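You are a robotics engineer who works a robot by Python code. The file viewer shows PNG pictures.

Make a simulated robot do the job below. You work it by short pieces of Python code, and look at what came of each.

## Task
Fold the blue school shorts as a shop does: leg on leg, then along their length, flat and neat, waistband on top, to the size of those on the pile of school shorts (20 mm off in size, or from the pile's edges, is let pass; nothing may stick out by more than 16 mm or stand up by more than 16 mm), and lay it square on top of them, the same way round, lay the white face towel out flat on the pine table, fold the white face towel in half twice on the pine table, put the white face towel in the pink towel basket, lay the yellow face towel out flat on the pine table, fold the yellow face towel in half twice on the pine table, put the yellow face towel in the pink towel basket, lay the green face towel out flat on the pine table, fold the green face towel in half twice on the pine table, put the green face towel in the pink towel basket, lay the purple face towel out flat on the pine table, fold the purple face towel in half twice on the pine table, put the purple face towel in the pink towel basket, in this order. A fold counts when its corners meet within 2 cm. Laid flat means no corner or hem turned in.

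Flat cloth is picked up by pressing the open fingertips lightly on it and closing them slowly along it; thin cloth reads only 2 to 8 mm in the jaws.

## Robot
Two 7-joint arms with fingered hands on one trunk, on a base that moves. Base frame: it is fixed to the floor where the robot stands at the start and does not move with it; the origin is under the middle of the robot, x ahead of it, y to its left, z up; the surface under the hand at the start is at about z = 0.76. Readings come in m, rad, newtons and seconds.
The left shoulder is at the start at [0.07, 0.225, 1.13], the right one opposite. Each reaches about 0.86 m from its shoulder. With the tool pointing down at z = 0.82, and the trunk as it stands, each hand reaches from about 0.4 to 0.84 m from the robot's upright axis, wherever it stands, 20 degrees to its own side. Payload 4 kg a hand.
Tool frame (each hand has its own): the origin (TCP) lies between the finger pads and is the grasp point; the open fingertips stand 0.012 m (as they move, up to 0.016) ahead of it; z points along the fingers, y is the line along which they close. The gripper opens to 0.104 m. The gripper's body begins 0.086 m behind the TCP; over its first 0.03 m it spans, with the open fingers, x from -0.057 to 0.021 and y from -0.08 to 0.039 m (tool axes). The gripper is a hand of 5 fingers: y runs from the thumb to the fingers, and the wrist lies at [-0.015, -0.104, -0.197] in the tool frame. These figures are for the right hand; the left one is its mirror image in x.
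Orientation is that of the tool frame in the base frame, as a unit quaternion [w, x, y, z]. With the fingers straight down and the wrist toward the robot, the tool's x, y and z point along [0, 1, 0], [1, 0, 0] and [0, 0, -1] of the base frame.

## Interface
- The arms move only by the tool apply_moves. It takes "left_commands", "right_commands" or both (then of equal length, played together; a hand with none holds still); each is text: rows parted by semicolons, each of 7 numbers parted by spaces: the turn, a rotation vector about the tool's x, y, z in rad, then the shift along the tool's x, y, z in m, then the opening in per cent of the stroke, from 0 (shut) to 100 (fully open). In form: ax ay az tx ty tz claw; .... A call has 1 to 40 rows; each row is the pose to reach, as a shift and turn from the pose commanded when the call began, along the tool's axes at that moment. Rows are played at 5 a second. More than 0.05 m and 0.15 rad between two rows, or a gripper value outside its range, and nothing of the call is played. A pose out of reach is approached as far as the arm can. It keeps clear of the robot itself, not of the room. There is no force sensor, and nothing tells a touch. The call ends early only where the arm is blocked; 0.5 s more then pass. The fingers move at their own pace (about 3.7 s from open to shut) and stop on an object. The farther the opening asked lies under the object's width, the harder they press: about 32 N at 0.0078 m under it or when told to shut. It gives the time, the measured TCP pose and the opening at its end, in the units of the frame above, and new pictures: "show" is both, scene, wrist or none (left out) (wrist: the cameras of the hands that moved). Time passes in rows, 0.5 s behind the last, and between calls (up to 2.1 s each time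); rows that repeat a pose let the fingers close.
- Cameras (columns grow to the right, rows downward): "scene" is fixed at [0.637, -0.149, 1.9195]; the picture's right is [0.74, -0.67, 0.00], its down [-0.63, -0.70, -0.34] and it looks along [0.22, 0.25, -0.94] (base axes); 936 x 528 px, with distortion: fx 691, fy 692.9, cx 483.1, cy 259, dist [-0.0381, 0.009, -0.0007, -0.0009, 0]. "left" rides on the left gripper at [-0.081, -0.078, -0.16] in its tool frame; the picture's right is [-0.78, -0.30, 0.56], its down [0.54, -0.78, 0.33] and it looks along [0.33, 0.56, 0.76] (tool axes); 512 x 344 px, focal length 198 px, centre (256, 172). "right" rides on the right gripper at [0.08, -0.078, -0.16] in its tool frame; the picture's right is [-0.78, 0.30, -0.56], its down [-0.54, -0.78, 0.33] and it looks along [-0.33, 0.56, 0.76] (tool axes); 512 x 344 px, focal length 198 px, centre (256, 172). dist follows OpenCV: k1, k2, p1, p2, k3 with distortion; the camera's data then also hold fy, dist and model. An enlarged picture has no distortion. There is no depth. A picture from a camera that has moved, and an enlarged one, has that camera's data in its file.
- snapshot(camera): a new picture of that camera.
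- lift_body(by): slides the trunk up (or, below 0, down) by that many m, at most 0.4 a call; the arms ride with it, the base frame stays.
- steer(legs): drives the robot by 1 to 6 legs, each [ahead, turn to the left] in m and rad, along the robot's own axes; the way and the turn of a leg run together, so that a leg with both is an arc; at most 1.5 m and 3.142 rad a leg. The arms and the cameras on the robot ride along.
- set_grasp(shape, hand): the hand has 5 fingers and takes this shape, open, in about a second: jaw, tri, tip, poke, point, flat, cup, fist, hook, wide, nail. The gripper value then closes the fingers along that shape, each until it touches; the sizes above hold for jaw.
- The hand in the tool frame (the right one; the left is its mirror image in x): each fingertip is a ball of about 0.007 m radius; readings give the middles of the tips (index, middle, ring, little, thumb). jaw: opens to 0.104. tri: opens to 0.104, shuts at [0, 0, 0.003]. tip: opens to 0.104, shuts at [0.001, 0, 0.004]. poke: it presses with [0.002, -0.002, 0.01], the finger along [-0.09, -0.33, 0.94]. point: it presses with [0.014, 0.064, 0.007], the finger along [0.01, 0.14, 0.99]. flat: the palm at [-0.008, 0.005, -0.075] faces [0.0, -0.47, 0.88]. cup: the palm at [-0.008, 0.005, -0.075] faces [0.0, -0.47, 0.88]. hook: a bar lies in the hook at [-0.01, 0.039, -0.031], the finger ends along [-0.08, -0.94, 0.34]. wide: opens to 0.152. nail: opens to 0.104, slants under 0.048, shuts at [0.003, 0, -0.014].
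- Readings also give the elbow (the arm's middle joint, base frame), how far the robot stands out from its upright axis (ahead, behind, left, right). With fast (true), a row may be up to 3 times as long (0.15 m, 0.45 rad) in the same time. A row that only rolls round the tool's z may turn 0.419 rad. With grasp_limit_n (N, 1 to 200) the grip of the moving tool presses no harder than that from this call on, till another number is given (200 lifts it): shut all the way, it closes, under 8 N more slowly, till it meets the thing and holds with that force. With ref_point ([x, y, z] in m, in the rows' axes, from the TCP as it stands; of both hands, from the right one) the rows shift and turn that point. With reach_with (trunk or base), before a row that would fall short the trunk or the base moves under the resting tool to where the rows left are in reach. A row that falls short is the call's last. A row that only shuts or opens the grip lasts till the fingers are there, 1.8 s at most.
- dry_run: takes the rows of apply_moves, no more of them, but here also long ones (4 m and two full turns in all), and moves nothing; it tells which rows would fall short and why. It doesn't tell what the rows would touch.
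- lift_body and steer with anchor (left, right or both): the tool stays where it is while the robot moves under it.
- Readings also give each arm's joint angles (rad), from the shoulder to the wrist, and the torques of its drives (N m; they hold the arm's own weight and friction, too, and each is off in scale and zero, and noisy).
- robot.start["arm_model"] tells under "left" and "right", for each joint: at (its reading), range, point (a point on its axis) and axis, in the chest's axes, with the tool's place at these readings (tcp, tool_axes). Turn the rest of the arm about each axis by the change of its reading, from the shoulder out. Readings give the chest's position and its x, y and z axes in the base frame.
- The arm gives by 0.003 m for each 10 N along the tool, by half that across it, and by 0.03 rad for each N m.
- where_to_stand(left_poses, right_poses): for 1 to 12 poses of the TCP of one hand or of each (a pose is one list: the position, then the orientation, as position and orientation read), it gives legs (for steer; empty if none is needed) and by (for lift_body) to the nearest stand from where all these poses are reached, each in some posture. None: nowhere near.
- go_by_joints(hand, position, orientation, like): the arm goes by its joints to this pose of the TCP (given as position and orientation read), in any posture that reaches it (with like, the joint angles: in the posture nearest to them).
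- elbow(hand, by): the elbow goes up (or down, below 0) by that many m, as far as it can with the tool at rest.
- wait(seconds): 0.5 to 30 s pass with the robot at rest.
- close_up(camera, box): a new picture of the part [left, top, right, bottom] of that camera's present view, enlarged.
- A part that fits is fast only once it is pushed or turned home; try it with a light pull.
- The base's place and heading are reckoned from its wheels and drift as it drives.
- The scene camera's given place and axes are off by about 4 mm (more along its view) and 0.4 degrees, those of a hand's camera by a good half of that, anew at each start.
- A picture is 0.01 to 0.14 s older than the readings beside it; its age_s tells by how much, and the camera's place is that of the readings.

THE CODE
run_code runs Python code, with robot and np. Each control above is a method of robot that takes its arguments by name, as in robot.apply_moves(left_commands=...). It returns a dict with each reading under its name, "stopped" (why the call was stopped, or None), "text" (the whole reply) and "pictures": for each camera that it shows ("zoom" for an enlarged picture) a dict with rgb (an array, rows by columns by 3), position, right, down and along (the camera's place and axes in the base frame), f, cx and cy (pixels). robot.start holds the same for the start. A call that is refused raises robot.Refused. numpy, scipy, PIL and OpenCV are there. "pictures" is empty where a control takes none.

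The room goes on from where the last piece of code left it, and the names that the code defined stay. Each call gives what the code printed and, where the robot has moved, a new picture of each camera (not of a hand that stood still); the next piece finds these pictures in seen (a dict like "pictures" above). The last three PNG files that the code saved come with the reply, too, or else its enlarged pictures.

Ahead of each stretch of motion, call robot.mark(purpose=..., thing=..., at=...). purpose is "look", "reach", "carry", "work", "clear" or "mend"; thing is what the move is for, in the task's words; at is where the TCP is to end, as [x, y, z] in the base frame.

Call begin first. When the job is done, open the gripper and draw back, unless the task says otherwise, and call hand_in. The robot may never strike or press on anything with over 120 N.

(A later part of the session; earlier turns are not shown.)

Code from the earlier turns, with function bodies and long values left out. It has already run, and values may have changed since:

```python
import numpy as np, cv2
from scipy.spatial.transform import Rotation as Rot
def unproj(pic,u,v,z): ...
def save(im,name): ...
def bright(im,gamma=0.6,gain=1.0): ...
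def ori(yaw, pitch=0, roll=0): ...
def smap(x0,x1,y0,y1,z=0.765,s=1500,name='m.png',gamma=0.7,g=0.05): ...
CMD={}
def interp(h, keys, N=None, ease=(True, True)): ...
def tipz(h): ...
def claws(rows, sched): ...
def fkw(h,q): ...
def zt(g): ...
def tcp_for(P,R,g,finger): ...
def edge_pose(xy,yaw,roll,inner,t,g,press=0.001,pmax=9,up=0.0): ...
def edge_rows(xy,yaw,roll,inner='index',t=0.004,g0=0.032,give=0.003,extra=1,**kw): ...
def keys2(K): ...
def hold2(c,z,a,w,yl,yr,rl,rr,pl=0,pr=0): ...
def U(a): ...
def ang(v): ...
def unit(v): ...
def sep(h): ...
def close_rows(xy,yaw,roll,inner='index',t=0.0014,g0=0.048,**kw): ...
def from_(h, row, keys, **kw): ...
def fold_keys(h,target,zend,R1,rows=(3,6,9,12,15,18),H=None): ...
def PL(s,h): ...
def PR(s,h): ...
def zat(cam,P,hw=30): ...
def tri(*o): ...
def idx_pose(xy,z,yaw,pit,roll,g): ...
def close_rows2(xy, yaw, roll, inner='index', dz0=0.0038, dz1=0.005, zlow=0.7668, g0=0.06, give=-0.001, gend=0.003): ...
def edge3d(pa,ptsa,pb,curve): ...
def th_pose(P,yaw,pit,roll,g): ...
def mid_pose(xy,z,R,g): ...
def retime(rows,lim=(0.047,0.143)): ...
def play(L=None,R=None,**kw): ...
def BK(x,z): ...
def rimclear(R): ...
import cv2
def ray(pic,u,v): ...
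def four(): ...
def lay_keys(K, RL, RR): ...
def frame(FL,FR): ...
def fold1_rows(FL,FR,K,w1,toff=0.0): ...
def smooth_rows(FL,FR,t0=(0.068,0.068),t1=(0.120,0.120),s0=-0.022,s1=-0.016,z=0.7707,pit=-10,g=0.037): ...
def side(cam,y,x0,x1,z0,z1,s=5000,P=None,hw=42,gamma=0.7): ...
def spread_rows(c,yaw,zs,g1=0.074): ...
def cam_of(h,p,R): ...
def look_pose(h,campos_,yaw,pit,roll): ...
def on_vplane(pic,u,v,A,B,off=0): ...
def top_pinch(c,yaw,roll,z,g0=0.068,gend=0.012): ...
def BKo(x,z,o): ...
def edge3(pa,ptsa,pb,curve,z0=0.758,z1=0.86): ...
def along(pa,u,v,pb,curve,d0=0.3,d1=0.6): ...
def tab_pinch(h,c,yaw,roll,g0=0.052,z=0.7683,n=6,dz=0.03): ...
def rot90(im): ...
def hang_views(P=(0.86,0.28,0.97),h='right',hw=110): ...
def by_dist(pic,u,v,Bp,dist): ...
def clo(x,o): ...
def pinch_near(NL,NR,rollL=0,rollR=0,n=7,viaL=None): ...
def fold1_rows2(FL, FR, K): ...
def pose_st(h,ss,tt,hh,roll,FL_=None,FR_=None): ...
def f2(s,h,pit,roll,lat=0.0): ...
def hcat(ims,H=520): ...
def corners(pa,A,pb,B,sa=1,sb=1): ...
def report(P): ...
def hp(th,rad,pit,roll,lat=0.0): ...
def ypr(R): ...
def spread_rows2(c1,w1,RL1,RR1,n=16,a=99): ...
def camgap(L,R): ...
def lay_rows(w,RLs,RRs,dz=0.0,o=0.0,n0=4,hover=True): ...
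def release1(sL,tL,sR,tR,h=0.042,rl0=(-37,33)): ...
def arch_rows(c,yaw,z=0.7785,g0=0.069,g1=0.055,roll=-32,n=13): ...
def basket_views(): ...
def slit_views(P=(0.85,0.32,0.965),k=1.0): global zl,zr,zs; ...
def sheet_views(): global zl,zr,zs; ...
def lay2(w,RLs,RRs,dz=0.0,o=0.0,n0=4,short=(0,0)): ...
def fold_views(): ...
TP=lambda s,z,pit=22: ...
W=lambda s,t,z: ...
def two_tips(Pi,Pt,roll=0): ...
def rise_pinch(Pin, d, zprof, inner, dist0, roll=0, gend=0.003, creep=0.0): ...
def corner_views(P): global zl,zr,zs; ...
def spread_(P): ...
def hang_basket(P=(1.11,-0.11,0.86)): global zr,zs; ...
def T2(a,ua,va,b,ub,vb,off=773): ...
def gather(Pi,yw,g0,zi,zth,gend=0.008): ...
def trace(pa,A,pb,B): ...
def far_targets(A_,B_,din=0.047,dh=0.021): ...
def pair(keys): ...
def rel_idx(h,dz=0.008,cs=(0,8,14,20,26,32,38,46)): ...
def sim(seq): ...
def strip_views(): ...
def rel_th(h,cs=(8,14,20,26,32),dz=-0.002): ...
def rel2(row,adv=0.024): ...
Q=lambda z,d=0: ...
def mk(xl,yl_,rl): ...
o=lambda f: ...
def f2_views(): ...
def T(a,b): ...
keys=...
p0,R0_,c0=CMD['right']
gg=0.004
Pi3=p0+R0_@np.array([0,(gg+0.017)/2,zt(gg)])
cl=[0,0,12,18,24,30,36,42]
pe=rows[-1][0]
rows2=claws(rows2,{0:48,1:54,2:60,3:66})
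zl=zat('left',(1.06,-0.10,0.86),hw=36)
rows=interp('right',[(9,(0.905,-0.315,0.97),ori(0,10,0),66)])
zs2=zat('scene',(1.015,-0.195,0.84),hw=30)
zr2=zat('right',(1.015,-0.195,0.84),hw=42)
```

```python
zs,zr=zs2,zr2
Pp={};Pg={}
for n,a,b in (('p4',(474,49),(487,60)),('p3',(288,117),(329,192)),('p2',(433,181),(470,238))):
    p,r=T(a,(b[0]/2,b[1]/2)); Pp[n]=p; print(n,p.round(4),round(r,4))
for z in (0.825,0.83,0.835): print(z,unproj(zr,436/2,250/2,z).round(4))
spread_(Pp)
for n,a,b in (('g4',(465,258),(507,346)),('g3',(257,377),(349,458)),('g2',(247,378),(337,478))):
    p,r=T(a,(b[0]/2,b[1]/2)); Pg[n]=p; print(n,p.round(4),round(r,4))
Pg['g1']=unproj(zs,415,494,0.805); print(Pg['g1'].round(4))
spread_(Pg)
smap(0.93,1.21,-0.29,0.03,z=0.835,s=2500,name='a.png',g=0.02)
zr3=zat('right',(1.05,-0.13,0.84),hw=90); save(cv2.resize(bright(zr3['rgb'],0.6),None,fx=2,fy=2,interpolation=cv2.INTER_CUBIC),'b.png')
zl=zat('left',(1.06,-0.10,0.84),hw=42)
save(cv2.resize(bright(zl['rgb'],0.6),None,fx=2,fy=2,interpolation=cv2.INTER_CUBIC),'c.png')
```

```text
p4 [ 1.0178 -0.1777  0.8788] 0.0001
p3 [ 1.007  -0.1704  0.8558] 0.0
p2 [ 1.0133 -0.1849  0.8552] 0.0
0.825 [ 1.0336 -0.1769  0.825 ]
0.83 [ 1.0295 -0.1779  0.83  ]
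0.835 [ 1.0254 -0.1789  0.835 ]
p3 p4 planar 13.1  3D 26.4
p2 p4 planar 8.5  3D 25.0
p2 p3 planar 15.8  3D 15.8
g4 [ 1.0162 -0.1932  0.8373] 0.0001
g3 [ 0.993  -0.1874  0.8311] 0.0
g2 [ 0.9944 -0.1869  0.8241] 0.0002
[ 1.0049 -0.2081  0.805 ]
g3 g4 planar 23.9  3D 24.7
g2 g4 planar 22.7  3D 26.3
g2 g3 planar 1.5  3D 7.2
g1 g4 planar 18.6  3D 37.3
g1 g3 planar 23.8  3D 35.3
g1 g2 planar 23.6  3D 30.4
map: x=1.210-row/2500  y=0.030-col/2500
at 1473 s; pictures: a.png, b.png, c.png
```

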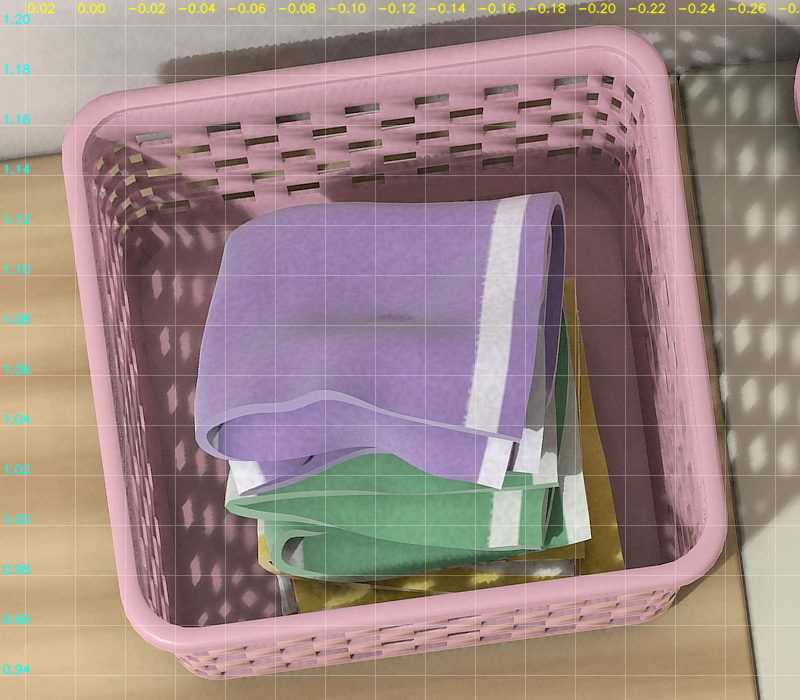

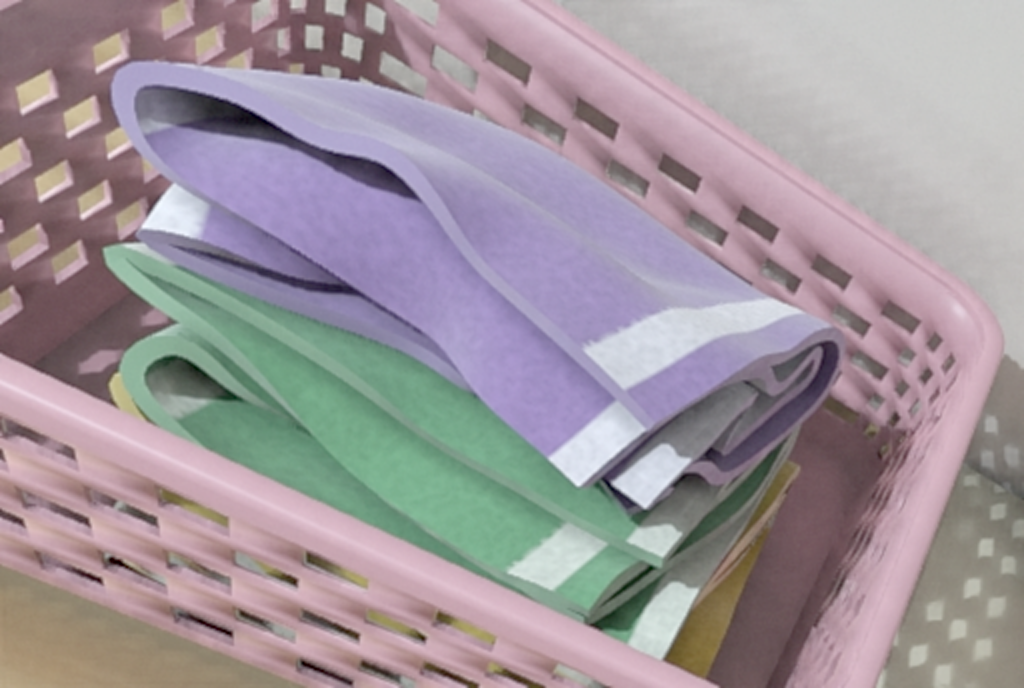

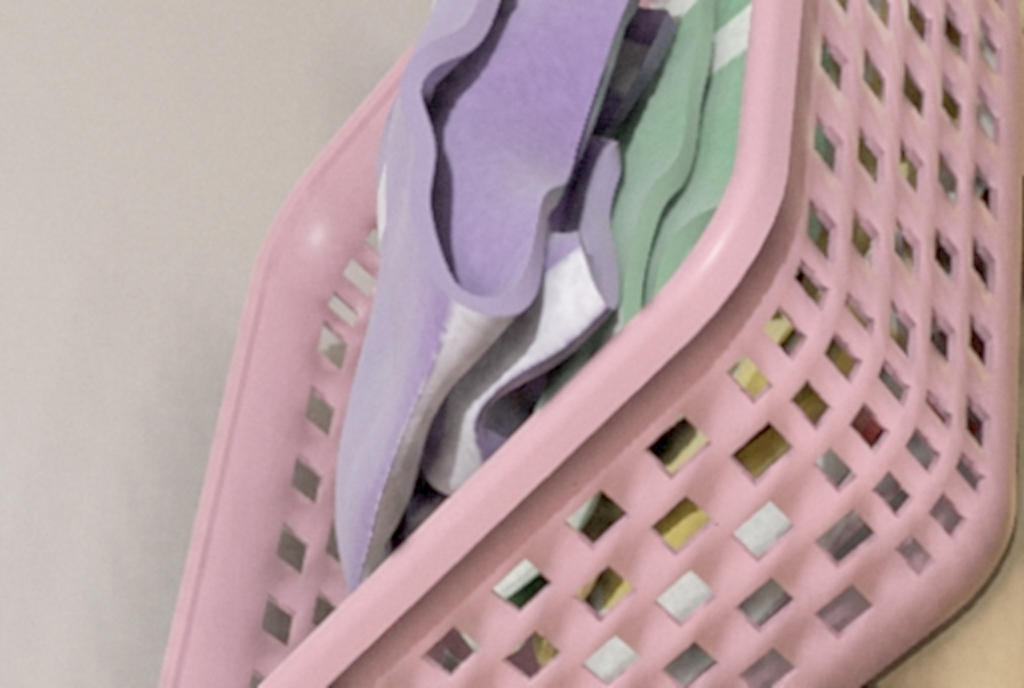

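```python
Q=(1.04,-0.075,0.855)
zs=zat('scene',Q,hw=36); zr=zat('right',Q,hw=50); zl=zat('left',(1.055,-0.07,0.85),hw=30)
save(bright(zs['rgb'],0.6),'a.png'); save(cv2.resize(bright(zr['rgb'],0.55),None,fx=2,fy=2,interpolation=cv2.INTER_CUBIC),'b.png'); save(cv2.resize(bright(zl['rgb'],0.55),None,fx=2,fy=2,interpolation=cv2.INTER_CUBIC),'c.png')
```

```text
at 1473 s; pictures: a.png, b.png, c.png
```

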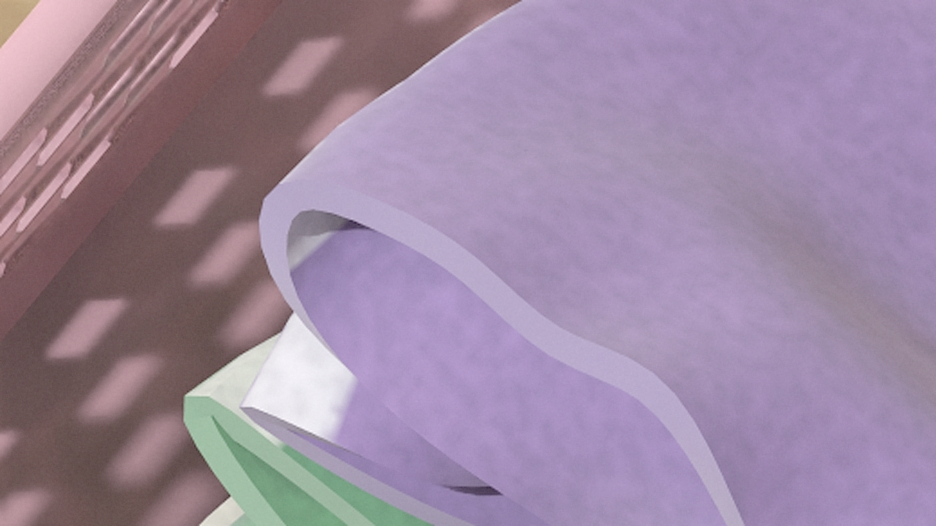

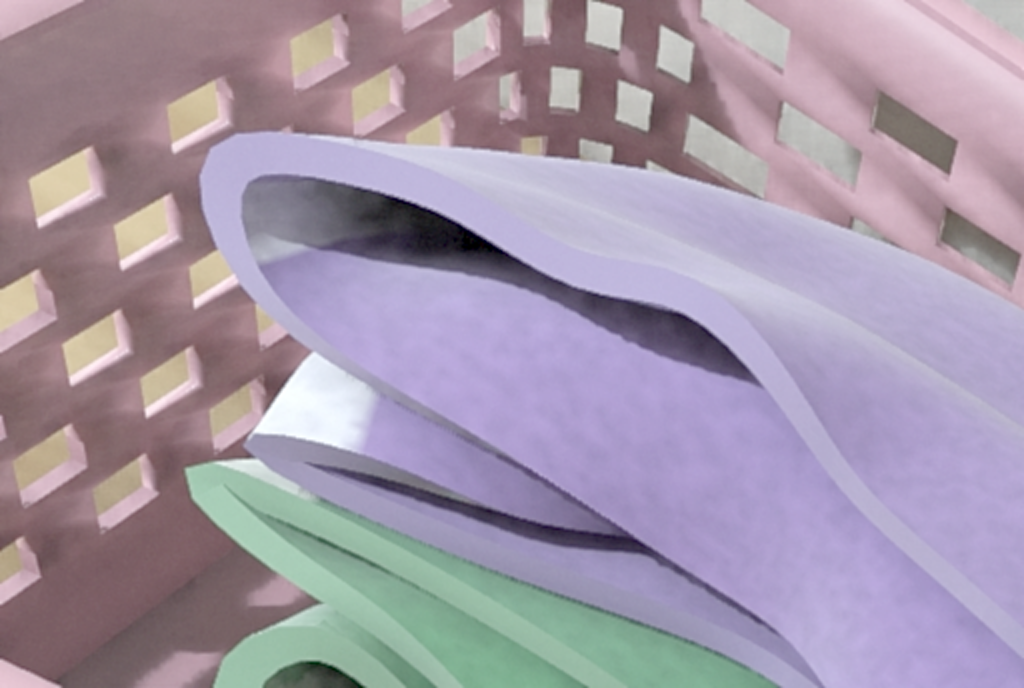

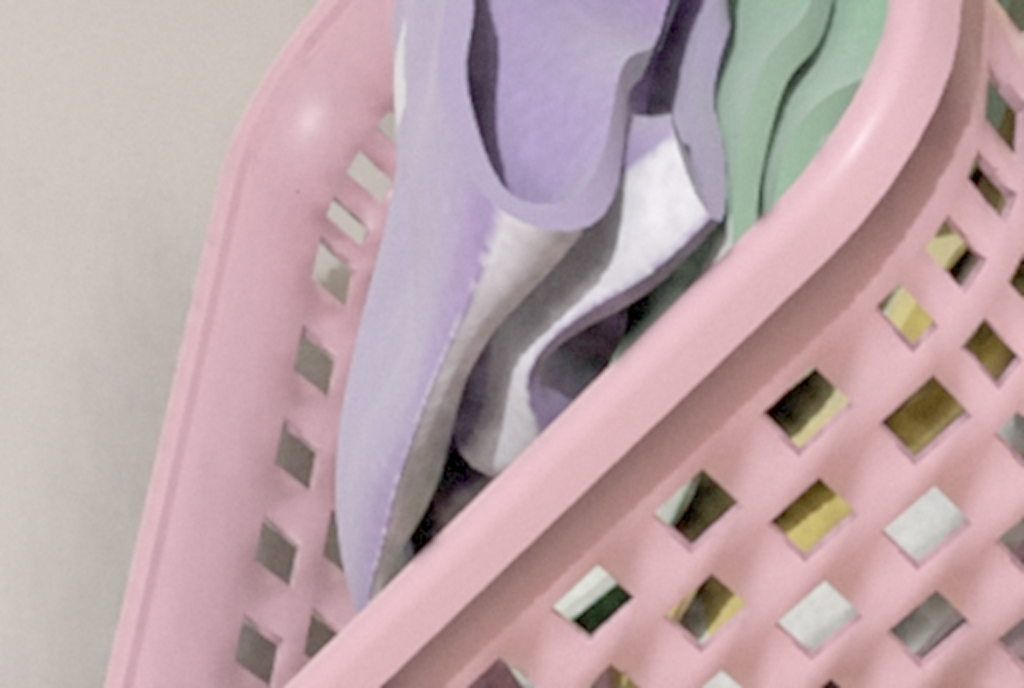

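```python
H=lambda a:(a[0]/2,a[1]/2)
def T3(*o):
    try: return tri(*[(p,*a) for p,a in o])
    except Exception: return tri(*o)
for n,a,b,c in (('lower loop end',(243,407),(247,444),(722,220)),('upper loop end',(262,215),(203,175),(555,230)),('green loop',(185,398),(187,468),None),('pucker',(640,370),(700,282),None),('upper top',(320,181),(290,133),None)):
    o=[(zs,a),(zr,H(b))]+([(zl,H(c))] if c else [])
    p,r=T3(*o); print(n,p.round(4),round(r,4))
def on_y(pic,a,y):
    d=pic['along']+np.array(pic['right'])*(a[0]-pic['cx'])/pic['f']+np.array(pic['down'])*(a[1]-pic['cy'])/pic['f']; o=np.array(pic['position'])
    return o+d*(y-o[1])/d[1]
for k in ('along','right','down'): zl[k]=np.array(zl[k])
print('lower half, closed edge')
for a in ((722,220),(650,280),(570,325),(535,370),(533,410),(545,430),(500,475)): print(a,on_y(zl,H(a),-0.066).round(3))
print('upper half, closed edge')
for a in ((555,230),(500,300),(450,390),(410,500),(375,590)): print(a,on_y(zl,H(a),-0.055).round(3))
print(zl['position'])
```

```text
lower loop end [ 1.0078 -0.0667  0.8459] 0.0005
upper loop end [ 1.0203 -0.0522  0.8678] 0.0021
green loop [ 1.0063 -0.0604  0.8375] 0.0003
pucker [ 1.0314 -0.1004  0.8923] 0.0009
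upper top [ 1.0255 -0.0565  0.8786] 0.0012
lower half, closed edge
(722, 220) [ 1.007 -0.066  0.846]
(650, 280) [ 1.024 -0.066  0.846]
(570, 325) [ 1.041 -0.066  0.849]
(535, 370) [ 1.052 -0.066  0.848]
(533, 410) [ 1.059 -0.066  0.843]
(545, 430) [ 1.06  -0.066  0.84 ]
(500, 475) [ 1.074 -0.066  0.839]
upper half, closed edge
(555, 230) [ 1.021 -0.055  0.865]
(500, 300) [ 1.038 -0.055  0.863]
(450, 390) [ 1.058 -0.055  0.859]
(410, 500) [ 1.081 -0.055  0.85 ]
(375, 590) [ 1.101 -0.055  0.843]
[0.6586 0.4136 1.0401]
at 1473 s; pictures: none, as the robot has not moved
```

```python
g=0.0716; Rp=ori(85,-2,0)
pd=tcp_for([1.038,-0.079,0.851],Rp,g,'index')
robot.mark(purpose='work',thing='purple face towel',at=[float(v) for v in pd])
rows=interp('right',[(7,(0.985,-0.19,0.965),ori(52,4,0),66),(12,pd+[0.008,0,0.058],Rp,66),(19,pd,Rp,66)])
rows+=[rows[-1]]*4
r=play(R=rows); tipz('right')
zr=zat('right',(1.04,-0.12,0.845),hw=90); save(cv2.resize(bright(zr['rgb'],0.6),None,fx=2,fy=2,interpolation=cv2.INTER_CUBIC),'a.png')
zl=zat('left',(1.055,-0.09,0.85),hw=36); save(cv2.resize(bright(zl['rgb'],0.55),None,fx=2,fy=2,interpolation=cv2.INTER_CUBIC),'b.png')
```

```text
DRY: right hand would fall short: row 11, 12, 13, 14, 15, 16, 17, 18, 19, 20, 21, 22, 23, 24 (row 11: the arm is stretched; short by 0.005 m and 0.017 rad; no clear posture reaches the last pose from here; it does with the base 0.1 m ahead and 0.0 to the left; it does with the tool turned by [-0.052, -0.524, 0.017] rad about the base axes; with reach_with the robot looks for a place from which the rows are in reach)
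Traceback (most recent call last):
  File "code582", line 6, in <module>
    r=play(R=rows); tipz('right')
  File "code168", line 22, in play
    return _play0(rows.get('left'),rows.get('right'),**kw)
  File "code29", line 20, in play
    if not ok: raise RuntimeError('not in reach; nothing moved')
               ^^^^^^^^^^^^^^^^^^^^^^^^^^^^^^^^^^^^^^^^^^^^^^^^^
RuntimeError: not in reach; nothing moved
at 1473 s; pictures: scene
```

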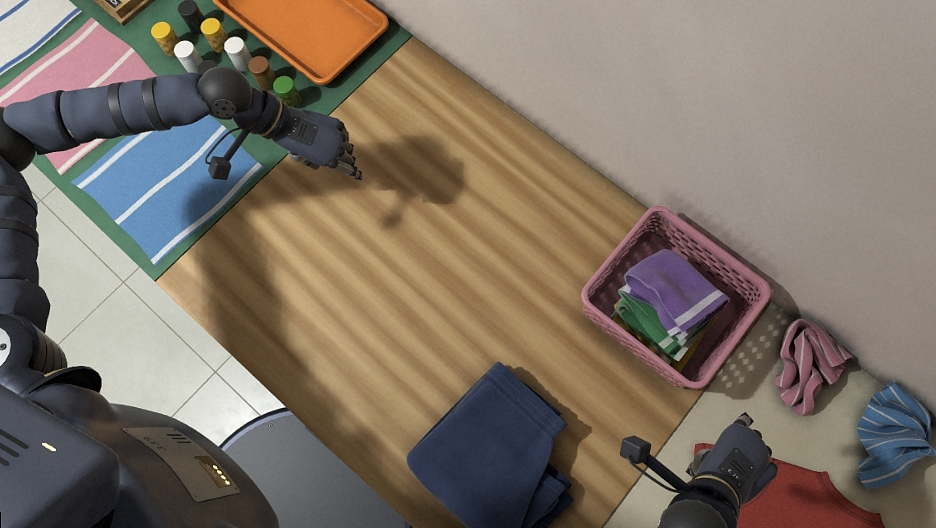

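```python
import ctypes
def rows_txt(h,rows):
    p0,Rr0,c0=CMD[h]
    return '; '.join(' '.join('%.5f'%v for v in np.r_[Rot.from_matrix(Rr0.T@Rm).as_rotvec(),Rr0.T@(p-p0),c]) for p,Rm,c in rows)
def patrows(yaw,lean,xy=(1.038,-0.079),z=0.851):
    Rp=Rot.from_rotvec(np.r_[U(yaw),0]*-np.radians(lean)).as_matrix()@ori(yaw,-2,0)
    pd=tcp_for([xy[0],xy[1],z],Rp,g,'index')
    Rm=Rot.from_rotvec([0,-np.radians(lean*0.7),0]).as_matrix()@ori(yaw*0.6,2,0)
    rows=interp('right',[(8,(0.985,-0.19,0.965),Rm,66),(14,pd+[0.008,0,0.058],Rp,66),(21,pd,Rp,66)])
    return rows,pd,Rp
for yaw,lean in ((85,22),(85,30),(80,26),(75,22),(70,20),(70,28)):
    rows,pd,Rp=patrows(yaw,lean)
    print(yaw,lean,Rp[:,2].round(2),(pd+Rp@[0.08,-0.078,-0.16]).round(3),robot.dry_run(right_commands=rows_txt('right',rows))['text'][:200].replace('\n',' '))
```

```text
85 22 [ 0.37 -0.07 -0.93] [ 0.892 -0.183  0.976] every row is in reach right fingertips at the last pose, as now bent (base frame): [[1.037, -0.081, 0.85], [1.021, -0.124, 0.902], [1.033, -0.128, 0.917], [1.041, -0.129, 0.926], [1.029, -0.164, 0.854
85 30 [ 0.49 -0.08 -0.87] [ 0.876 -0.182  0.955] every row is in reach right fingertips at the last pose, as now bent (base frame): [[1.038, -0.081, 0.85], [1.014, -0.123, 0.9], [1.024, -0.127, 0.916], [1.031, -0.128, 0.927], [1.028, -0.164, 0.853]]
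80 26 [ 0.43 -0.11 -0.9 ] [ 0.875 -0.169  0.966] every row is in reach right fingertips at the last pose, as now bent (base frame): [[1.037, -0.081, 0.85], [1.014, -0.122, 0.901], [1.025, -0.126, 0.916], [1.032, -0.128, 0.927], [1.021, -0.163, 0.854
75 22 [ 0.35 -0.13 -0.93] [ 0.876 -0.156  0.976] every row is in reach right fingertips at the last pose, as now bent (base frame): [[1.037, -0.081, 0.85], [1.014, -0.121, 0.902], [1.025, -0.126, 0.917], [1.032, -0.129, 0.926], [1.014, -0.162, 0.854
70 20 [ 0.31 -0.15 -0.94] [ 0.874 -0.143  0.98 ] every row is in reach right fingertips at the last pose, as now bent (base frame): [[1.037, -0.081, 0.85], [1.012, -0.119, 0.902], [1.023, -0.126, 0.916], [1.031, -0.129, 0.926], [1.007, -0.159, 0.854
70 28 [ 0.43 -0.19 -0.88] [ 0.858 -0.138  0.961] every row is in reach right fingertips at the last pose, as now bent (base frame): [[1.037, -0.081, 0.85], [1.005, -0.117, 0.9], [1.014, -0.123, 0.916], [1.021, -0.126, 0.927], [1.007, -0.159, 0.854]]
at 1473 s; pictures: scene
```

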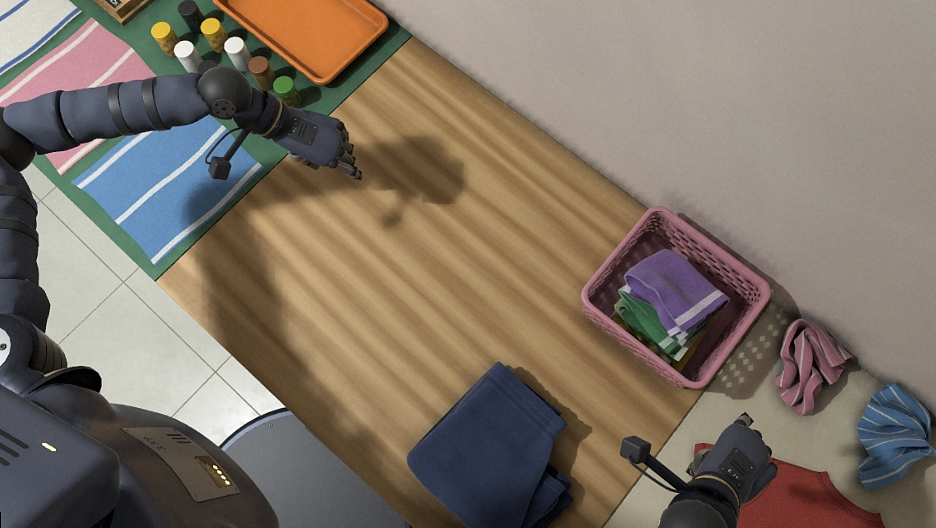

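```python
rows,pd,Rp=patrows(87,23,xy=(1.041,-0.078),z=0.851)
robot.mark(purpose='work',thing='purple face towel',at=[float(v) for v in pd])
rows+=[rows[-1]]*3
r=play(R=rows); tipz('right')
zr=zat('right',(1.04,-0.12,0.845),hw=100); save(cv2.resize(bright(zr['rgb'],0.6),None,fx=2,fy=2,interpolation=cv2.INTER_CUBIC),'a.png')
zl=zat('left',(1.055,-0.09,0.85),hw=36); save(cv2.resize(bright(zl['rgb'],0.55),None,fx=2,fy=2,interpolation=cv2.INTER_CUBIC),'b.png')
```

```text
t 1478.3 stopped: None chest z 1.1332 
   right [ 1.0361 -0.1217  0.8557] err [-1.   0.3  0.9] rot 0.005 gap 0.0357 q [ 1.36  0.73 -1.44  0.87  2.01 -0.96 -1.56]
   right tips [[1.0392, -0.0979, 0.8512], [1.024, -0.1237, 0.9055], [1.0356, -0.125, 0.919], [1.0352, -0.1475, 0.8538]]
at 1478 s; pictures: scene, right, a.png, b.png
```

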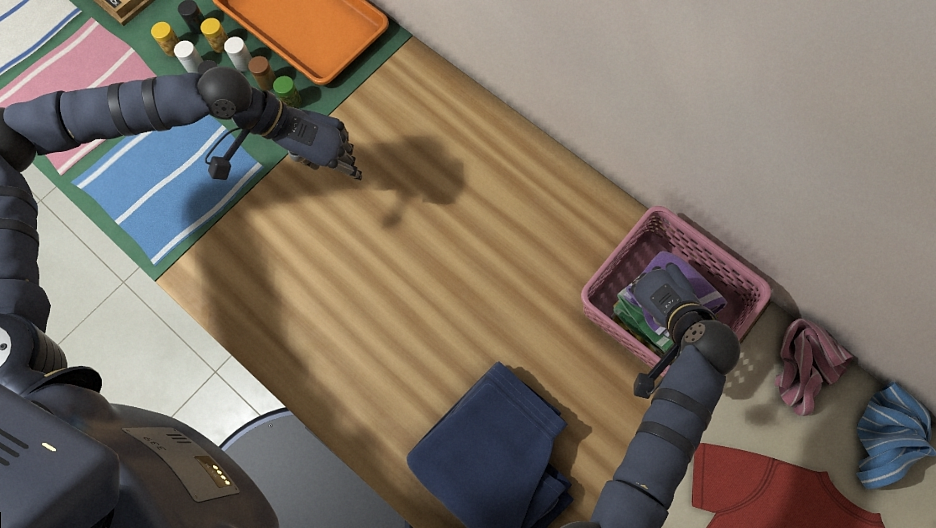

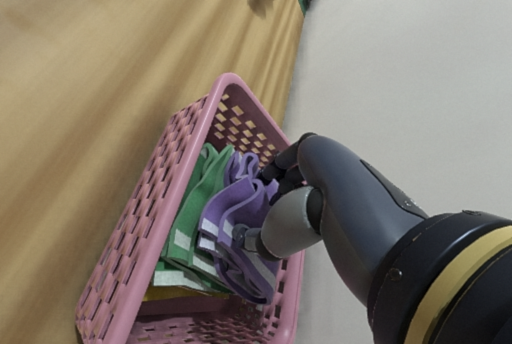

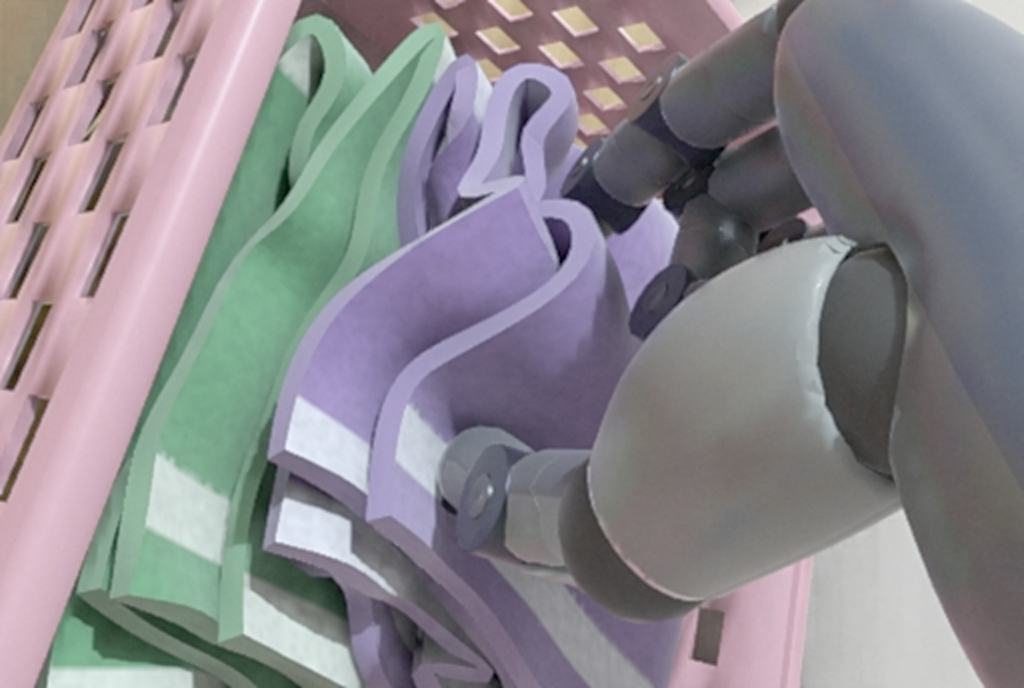

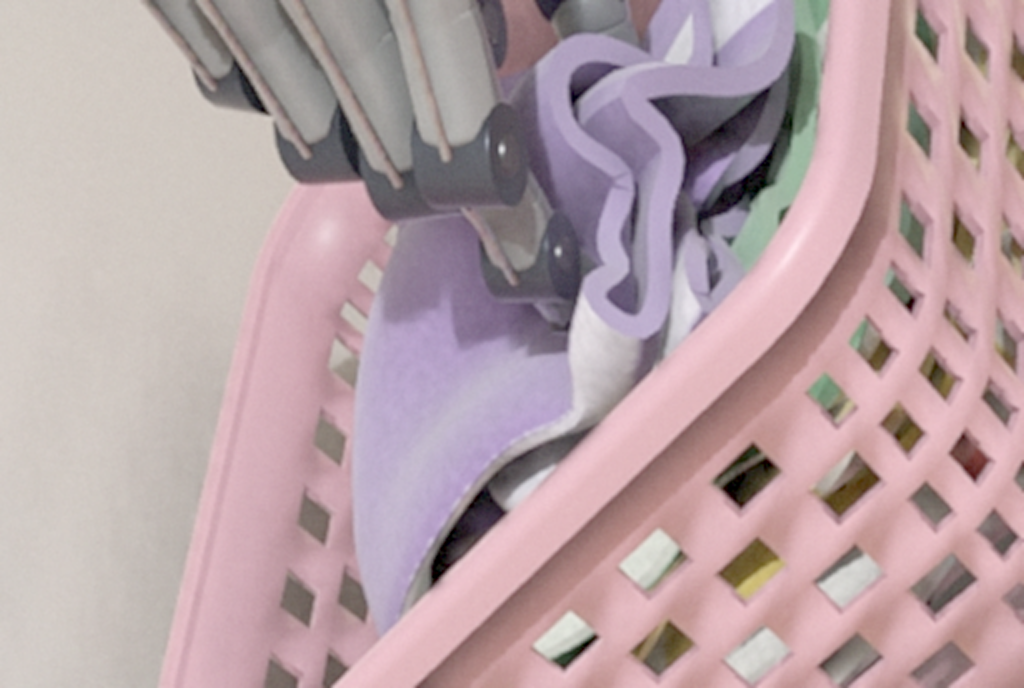

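```python
robot.mark(purpose='mend',thing='purple face towel',at=[float(v) for v in pd+[0,0,0.012]])
rows=[(pd+[0,0,0.002*i],Rp,72) for i in (1,2,3,4,5,6,6)]
r=play(R=rows); tipz('right')
def vv():
    global zr,zl
    zr=zat('right',(1.04,-0.12,0.845),hw=100); save(cv2.resize(bright(zr['rgb'],0.6),None,fx=2,fy=2,interpolation=cv2.INTER_CUBIC),'a.png')
    zl=zat('left',(1.055,-0.09,0.85),hw=36); save(cv2.resize(bright(zl['rgb'],0.55),None,fx=2,fy=2,interpolation=cv2.INTER_CUBIC),'b.png')
vv()
```

```text
t 1480.2 stopped: None chest z 1.1332 
   right [ 1.0367 -0.1216  0.8671] err [-0.4  0.4  0.3] rot 0.005 gap 0.0416 q [ 1.38  0.74 -1.43  0.87  2.   -0.98 -1.54]
   right tips [[1.04, -0.095, 0.8626], [1.0228, -0.1231, 0.9209], [1.0346, -0.1247, 0.9339], [1.0366, -0.1476, 0.8659]]
at 1480 s; pictures: scene, right, a.png, b.png
```

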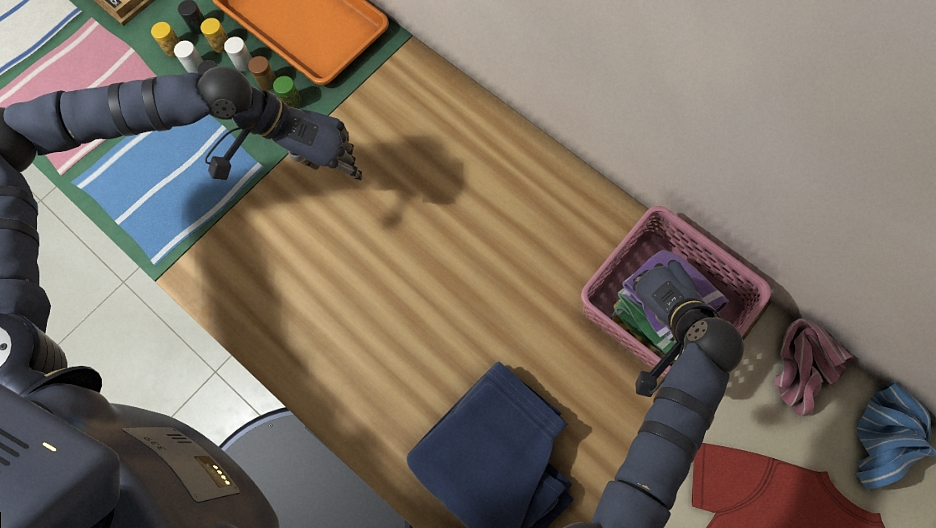

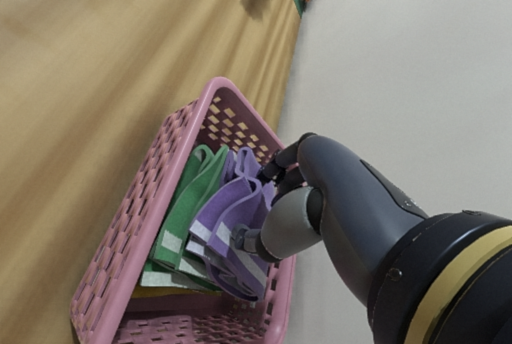

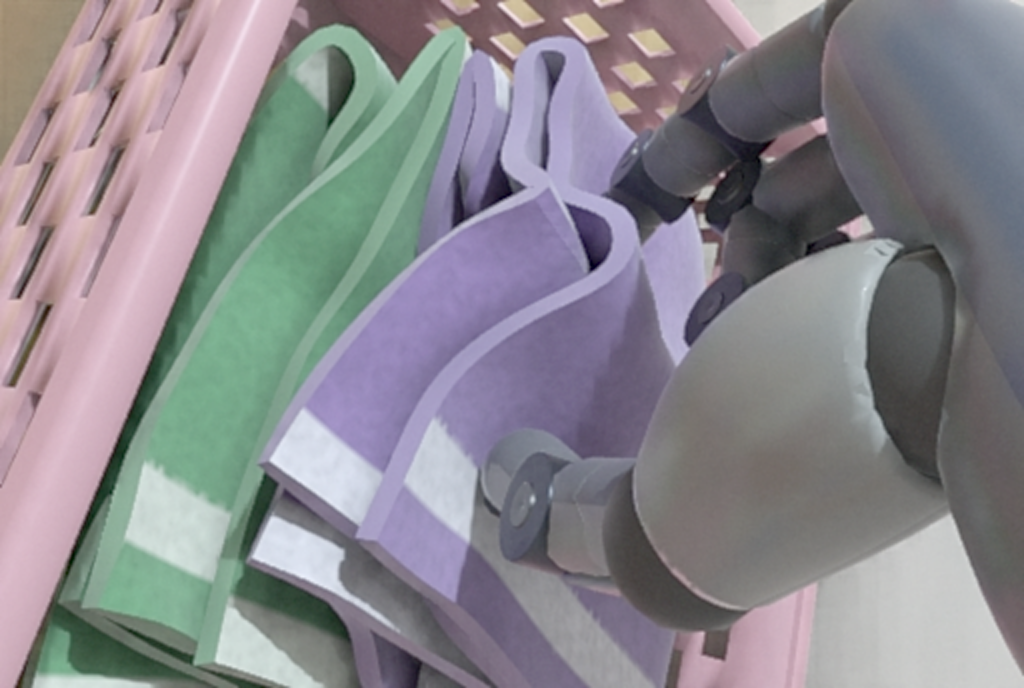

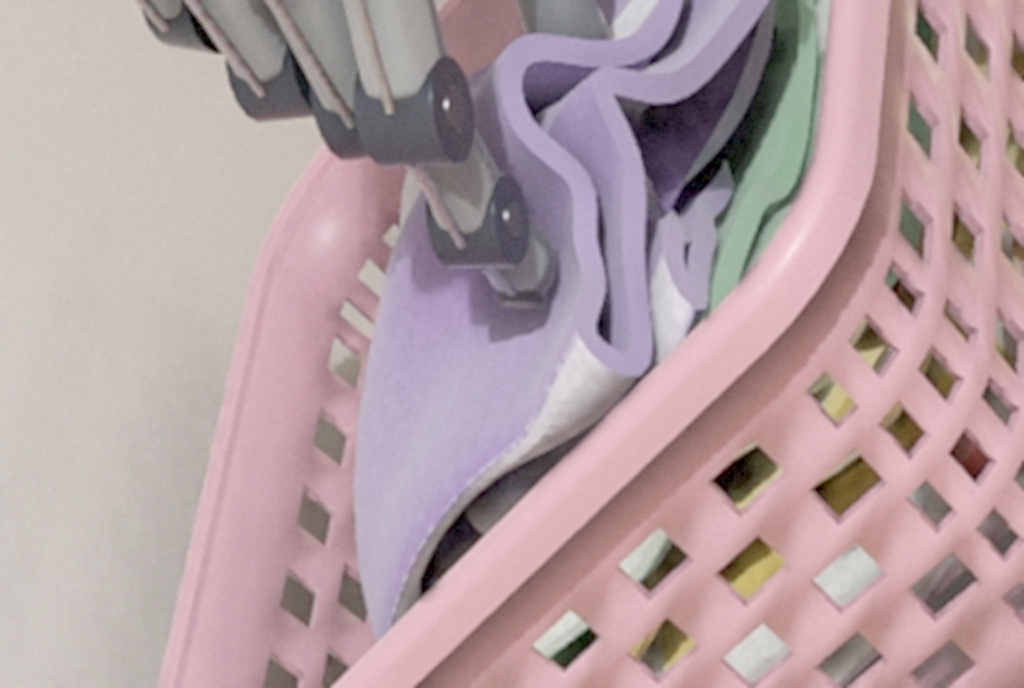

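```python
p0=CMD['right'][0]
rows=[(p0+[0,0,dz],Rp,72) for dz in (0.003,0.006,0.009,0.013,0.018,0.025,0.034,0.043,0.048)]
r=play(R=rows); tipz('right'); vv()
```

```text
t 1482.4 stopped: None chest z 1.1334 
   right [ 1.0364 -0.1216  0.9146] err [-0.7  0.4 -0.2] rot 0.002 gap 0.0716 q [ 1.47  0.76 -1.45  0.91  2.   -1.03 -1.48]
   right tips [[1.0407, -0.0772, 0.9097], [1.025, -0.1237, 0.9612], [1.0373, -0.1277, 0.9748], [1.0343, -0.1661, 0.9132]]
at 1482 s; pictures: scene, right, a.png, b.png
```

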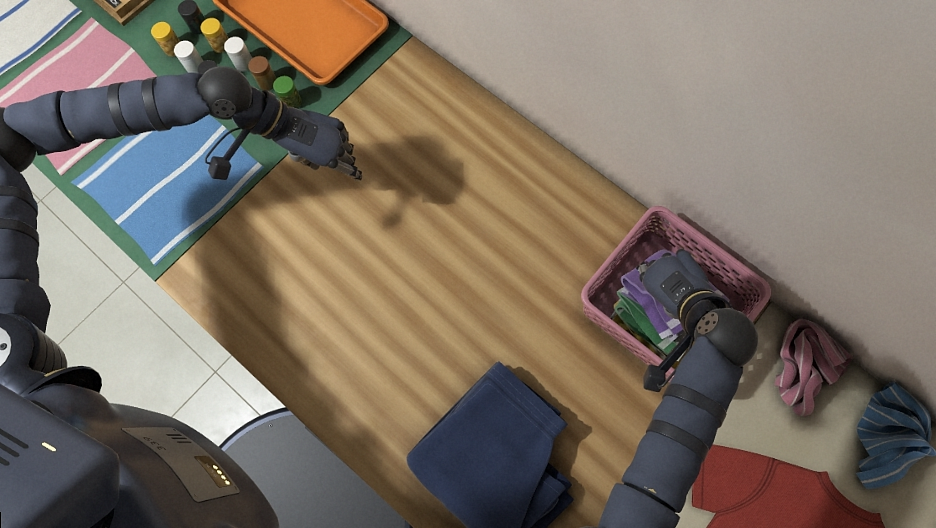

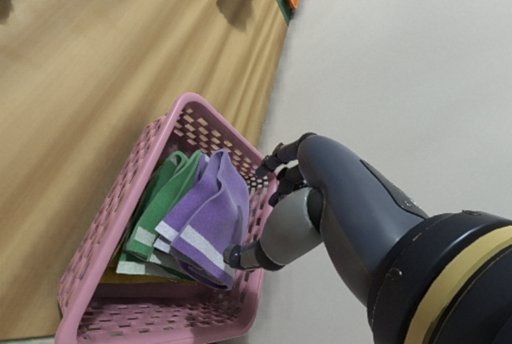

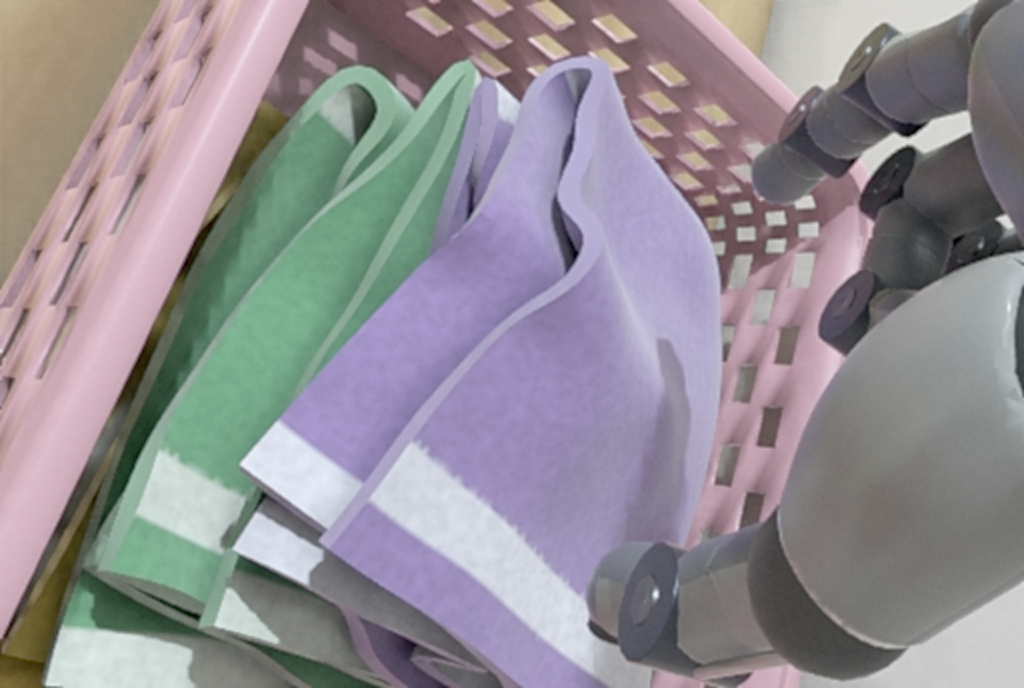

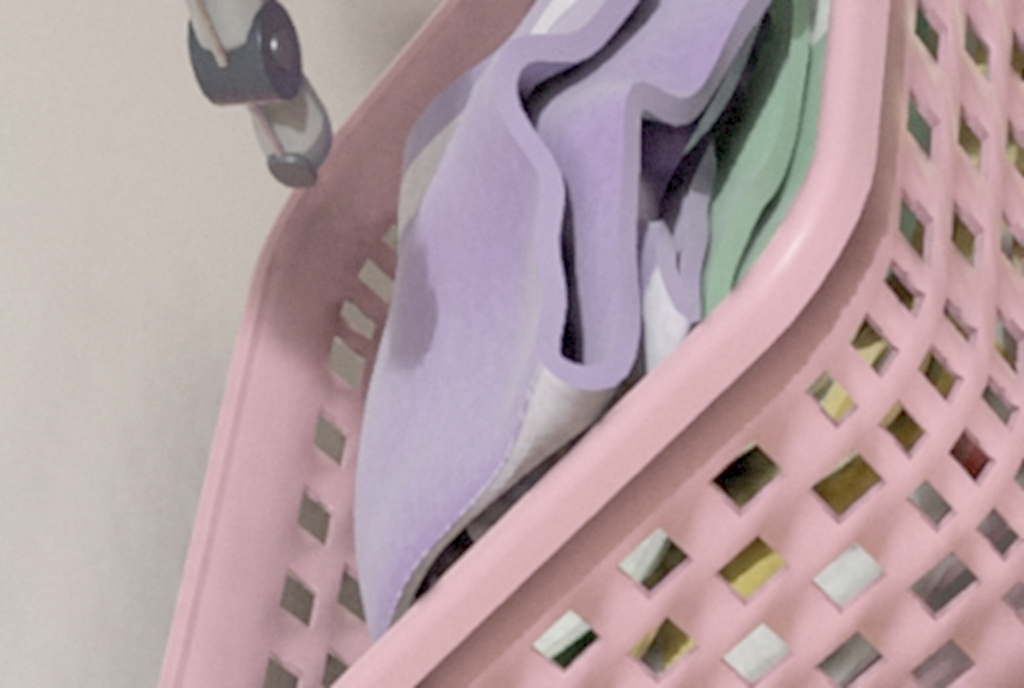

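```python
Q=(1.015,-0.135,0.855)
zs=zat('scene',Q,hw=50); zr=zat('right',Q,hw=75)
save(bright(zs['rgb'],0.6),'a.png'); save(cv2.resize(bright(zr['rgb'],0.55),None,fx=2,fy=2,interpolation=cv2.INTER_CUBIC),'b.png')
```

```text
at 1482 s; pictures: a.png, b.png
```

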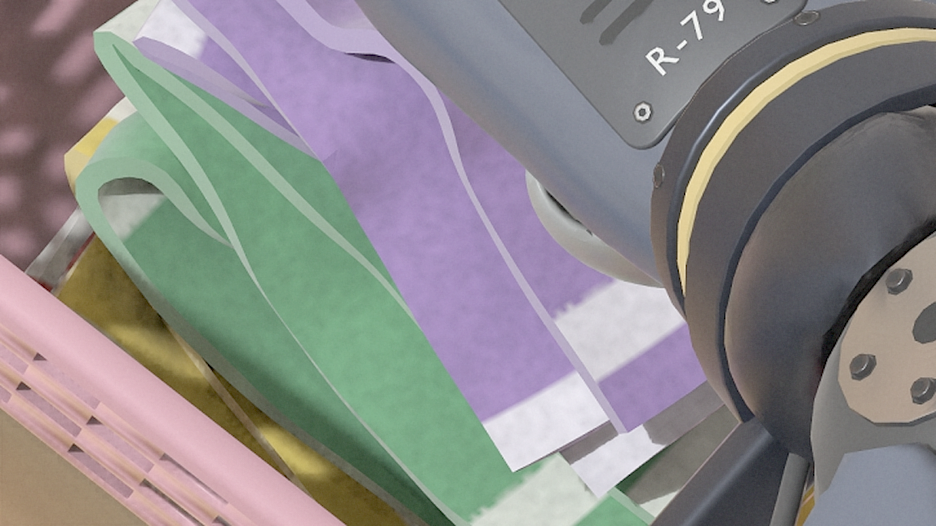

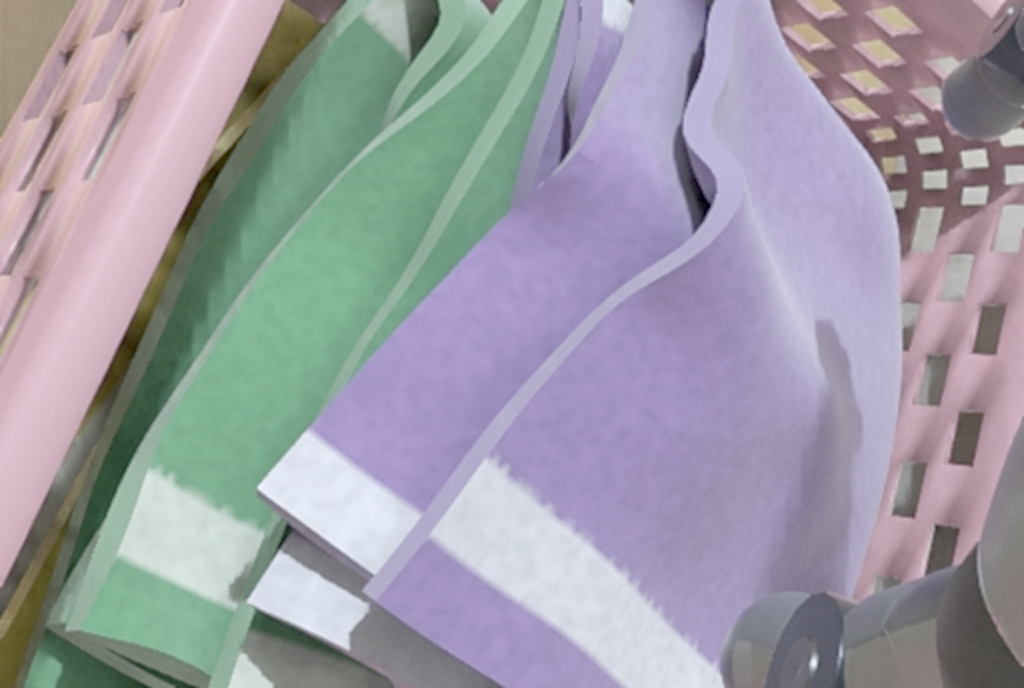

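```python
Pp={}
for n,a,b in (('p4',(627,432),(378,600)),('p3',(512,471),(257,489)),('p2',(599,497),(247,603))):
    p,r=T(a,H(b)); Pp[n]=p; print(n,p.round(4),round(r,4))
spread_(Pp)
print('pucker',T((432,85),H((742,195))))
```

```text
p4 [ 1.0151 -0.1734  0.8515] 0.0006
p3 [ 1.0036 -0.1647  0.8276] 0.0001
p2 [ 1.0125 -0.1786  0.8248] 0.0006
p3 p4 planar 14.4  3D 27.9
p2 p4 planar 5.7  3D 27.2
p2 p3 planar 16.5  3D 16.7
pucker (array([ 1.0201, -0.1082,  0.8865]), np.float64(0.0022141241410452168))
at 1482 s; pictures: none, as the robot has not moved
```

```python
robot.mark(purpose='clear',thing='purple face towel',at=[0.89,-0.32,0.98])
rows=interp('right',[(4,(1.005,-0.155,0.955),Rot.from_rotvec([0,-0.3,0]).as_matrix()@ori(68,0,0),72),(12,(0.89,-0.32,0.98),ori(10,10,0),72)])
r=play(R=rows); tipz('right')
smap(0.93,1.21,-0.29,0.03,z=0.835,s=2500,name='a.png',g=0.02)
zr=zat('right',(1.05,-0.13,0.84),hw=85); save(cv2.resize(bright(zr['rgb'],0.6),None,fx=2,fy=2,interpolation=cv2.INTER_CUBIC),'b.png')
smap(0.53,0.86,-0.30,0.04,z=0.805,s=2300,name='c.png',g=0.02)
```

```text
t 1485.2 stopped: None chest z 1.1327 
   right [ 0.8899 -0.3198  0.9807] err [-0.1  0.2  0.7] rot 0.002 gap 0.0716 q [ 1.62  1.55 -1.55  1.74  1.42 -0.83  0.23]
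   right tips [[0.9339, -0.3119, 0.9849], [0.8789, -0.3297, 1.0264], [0.877, -0.3471, 1.0332], [0.8472, -0.3271, 0.97]]
map: x=1.210-row/2500  y=0.030-col/2500
map: x=0.860-row/2300  y=0.040-col/2300
at 1485 s; pictures: scene, right, a.png, b.png, c.png
```

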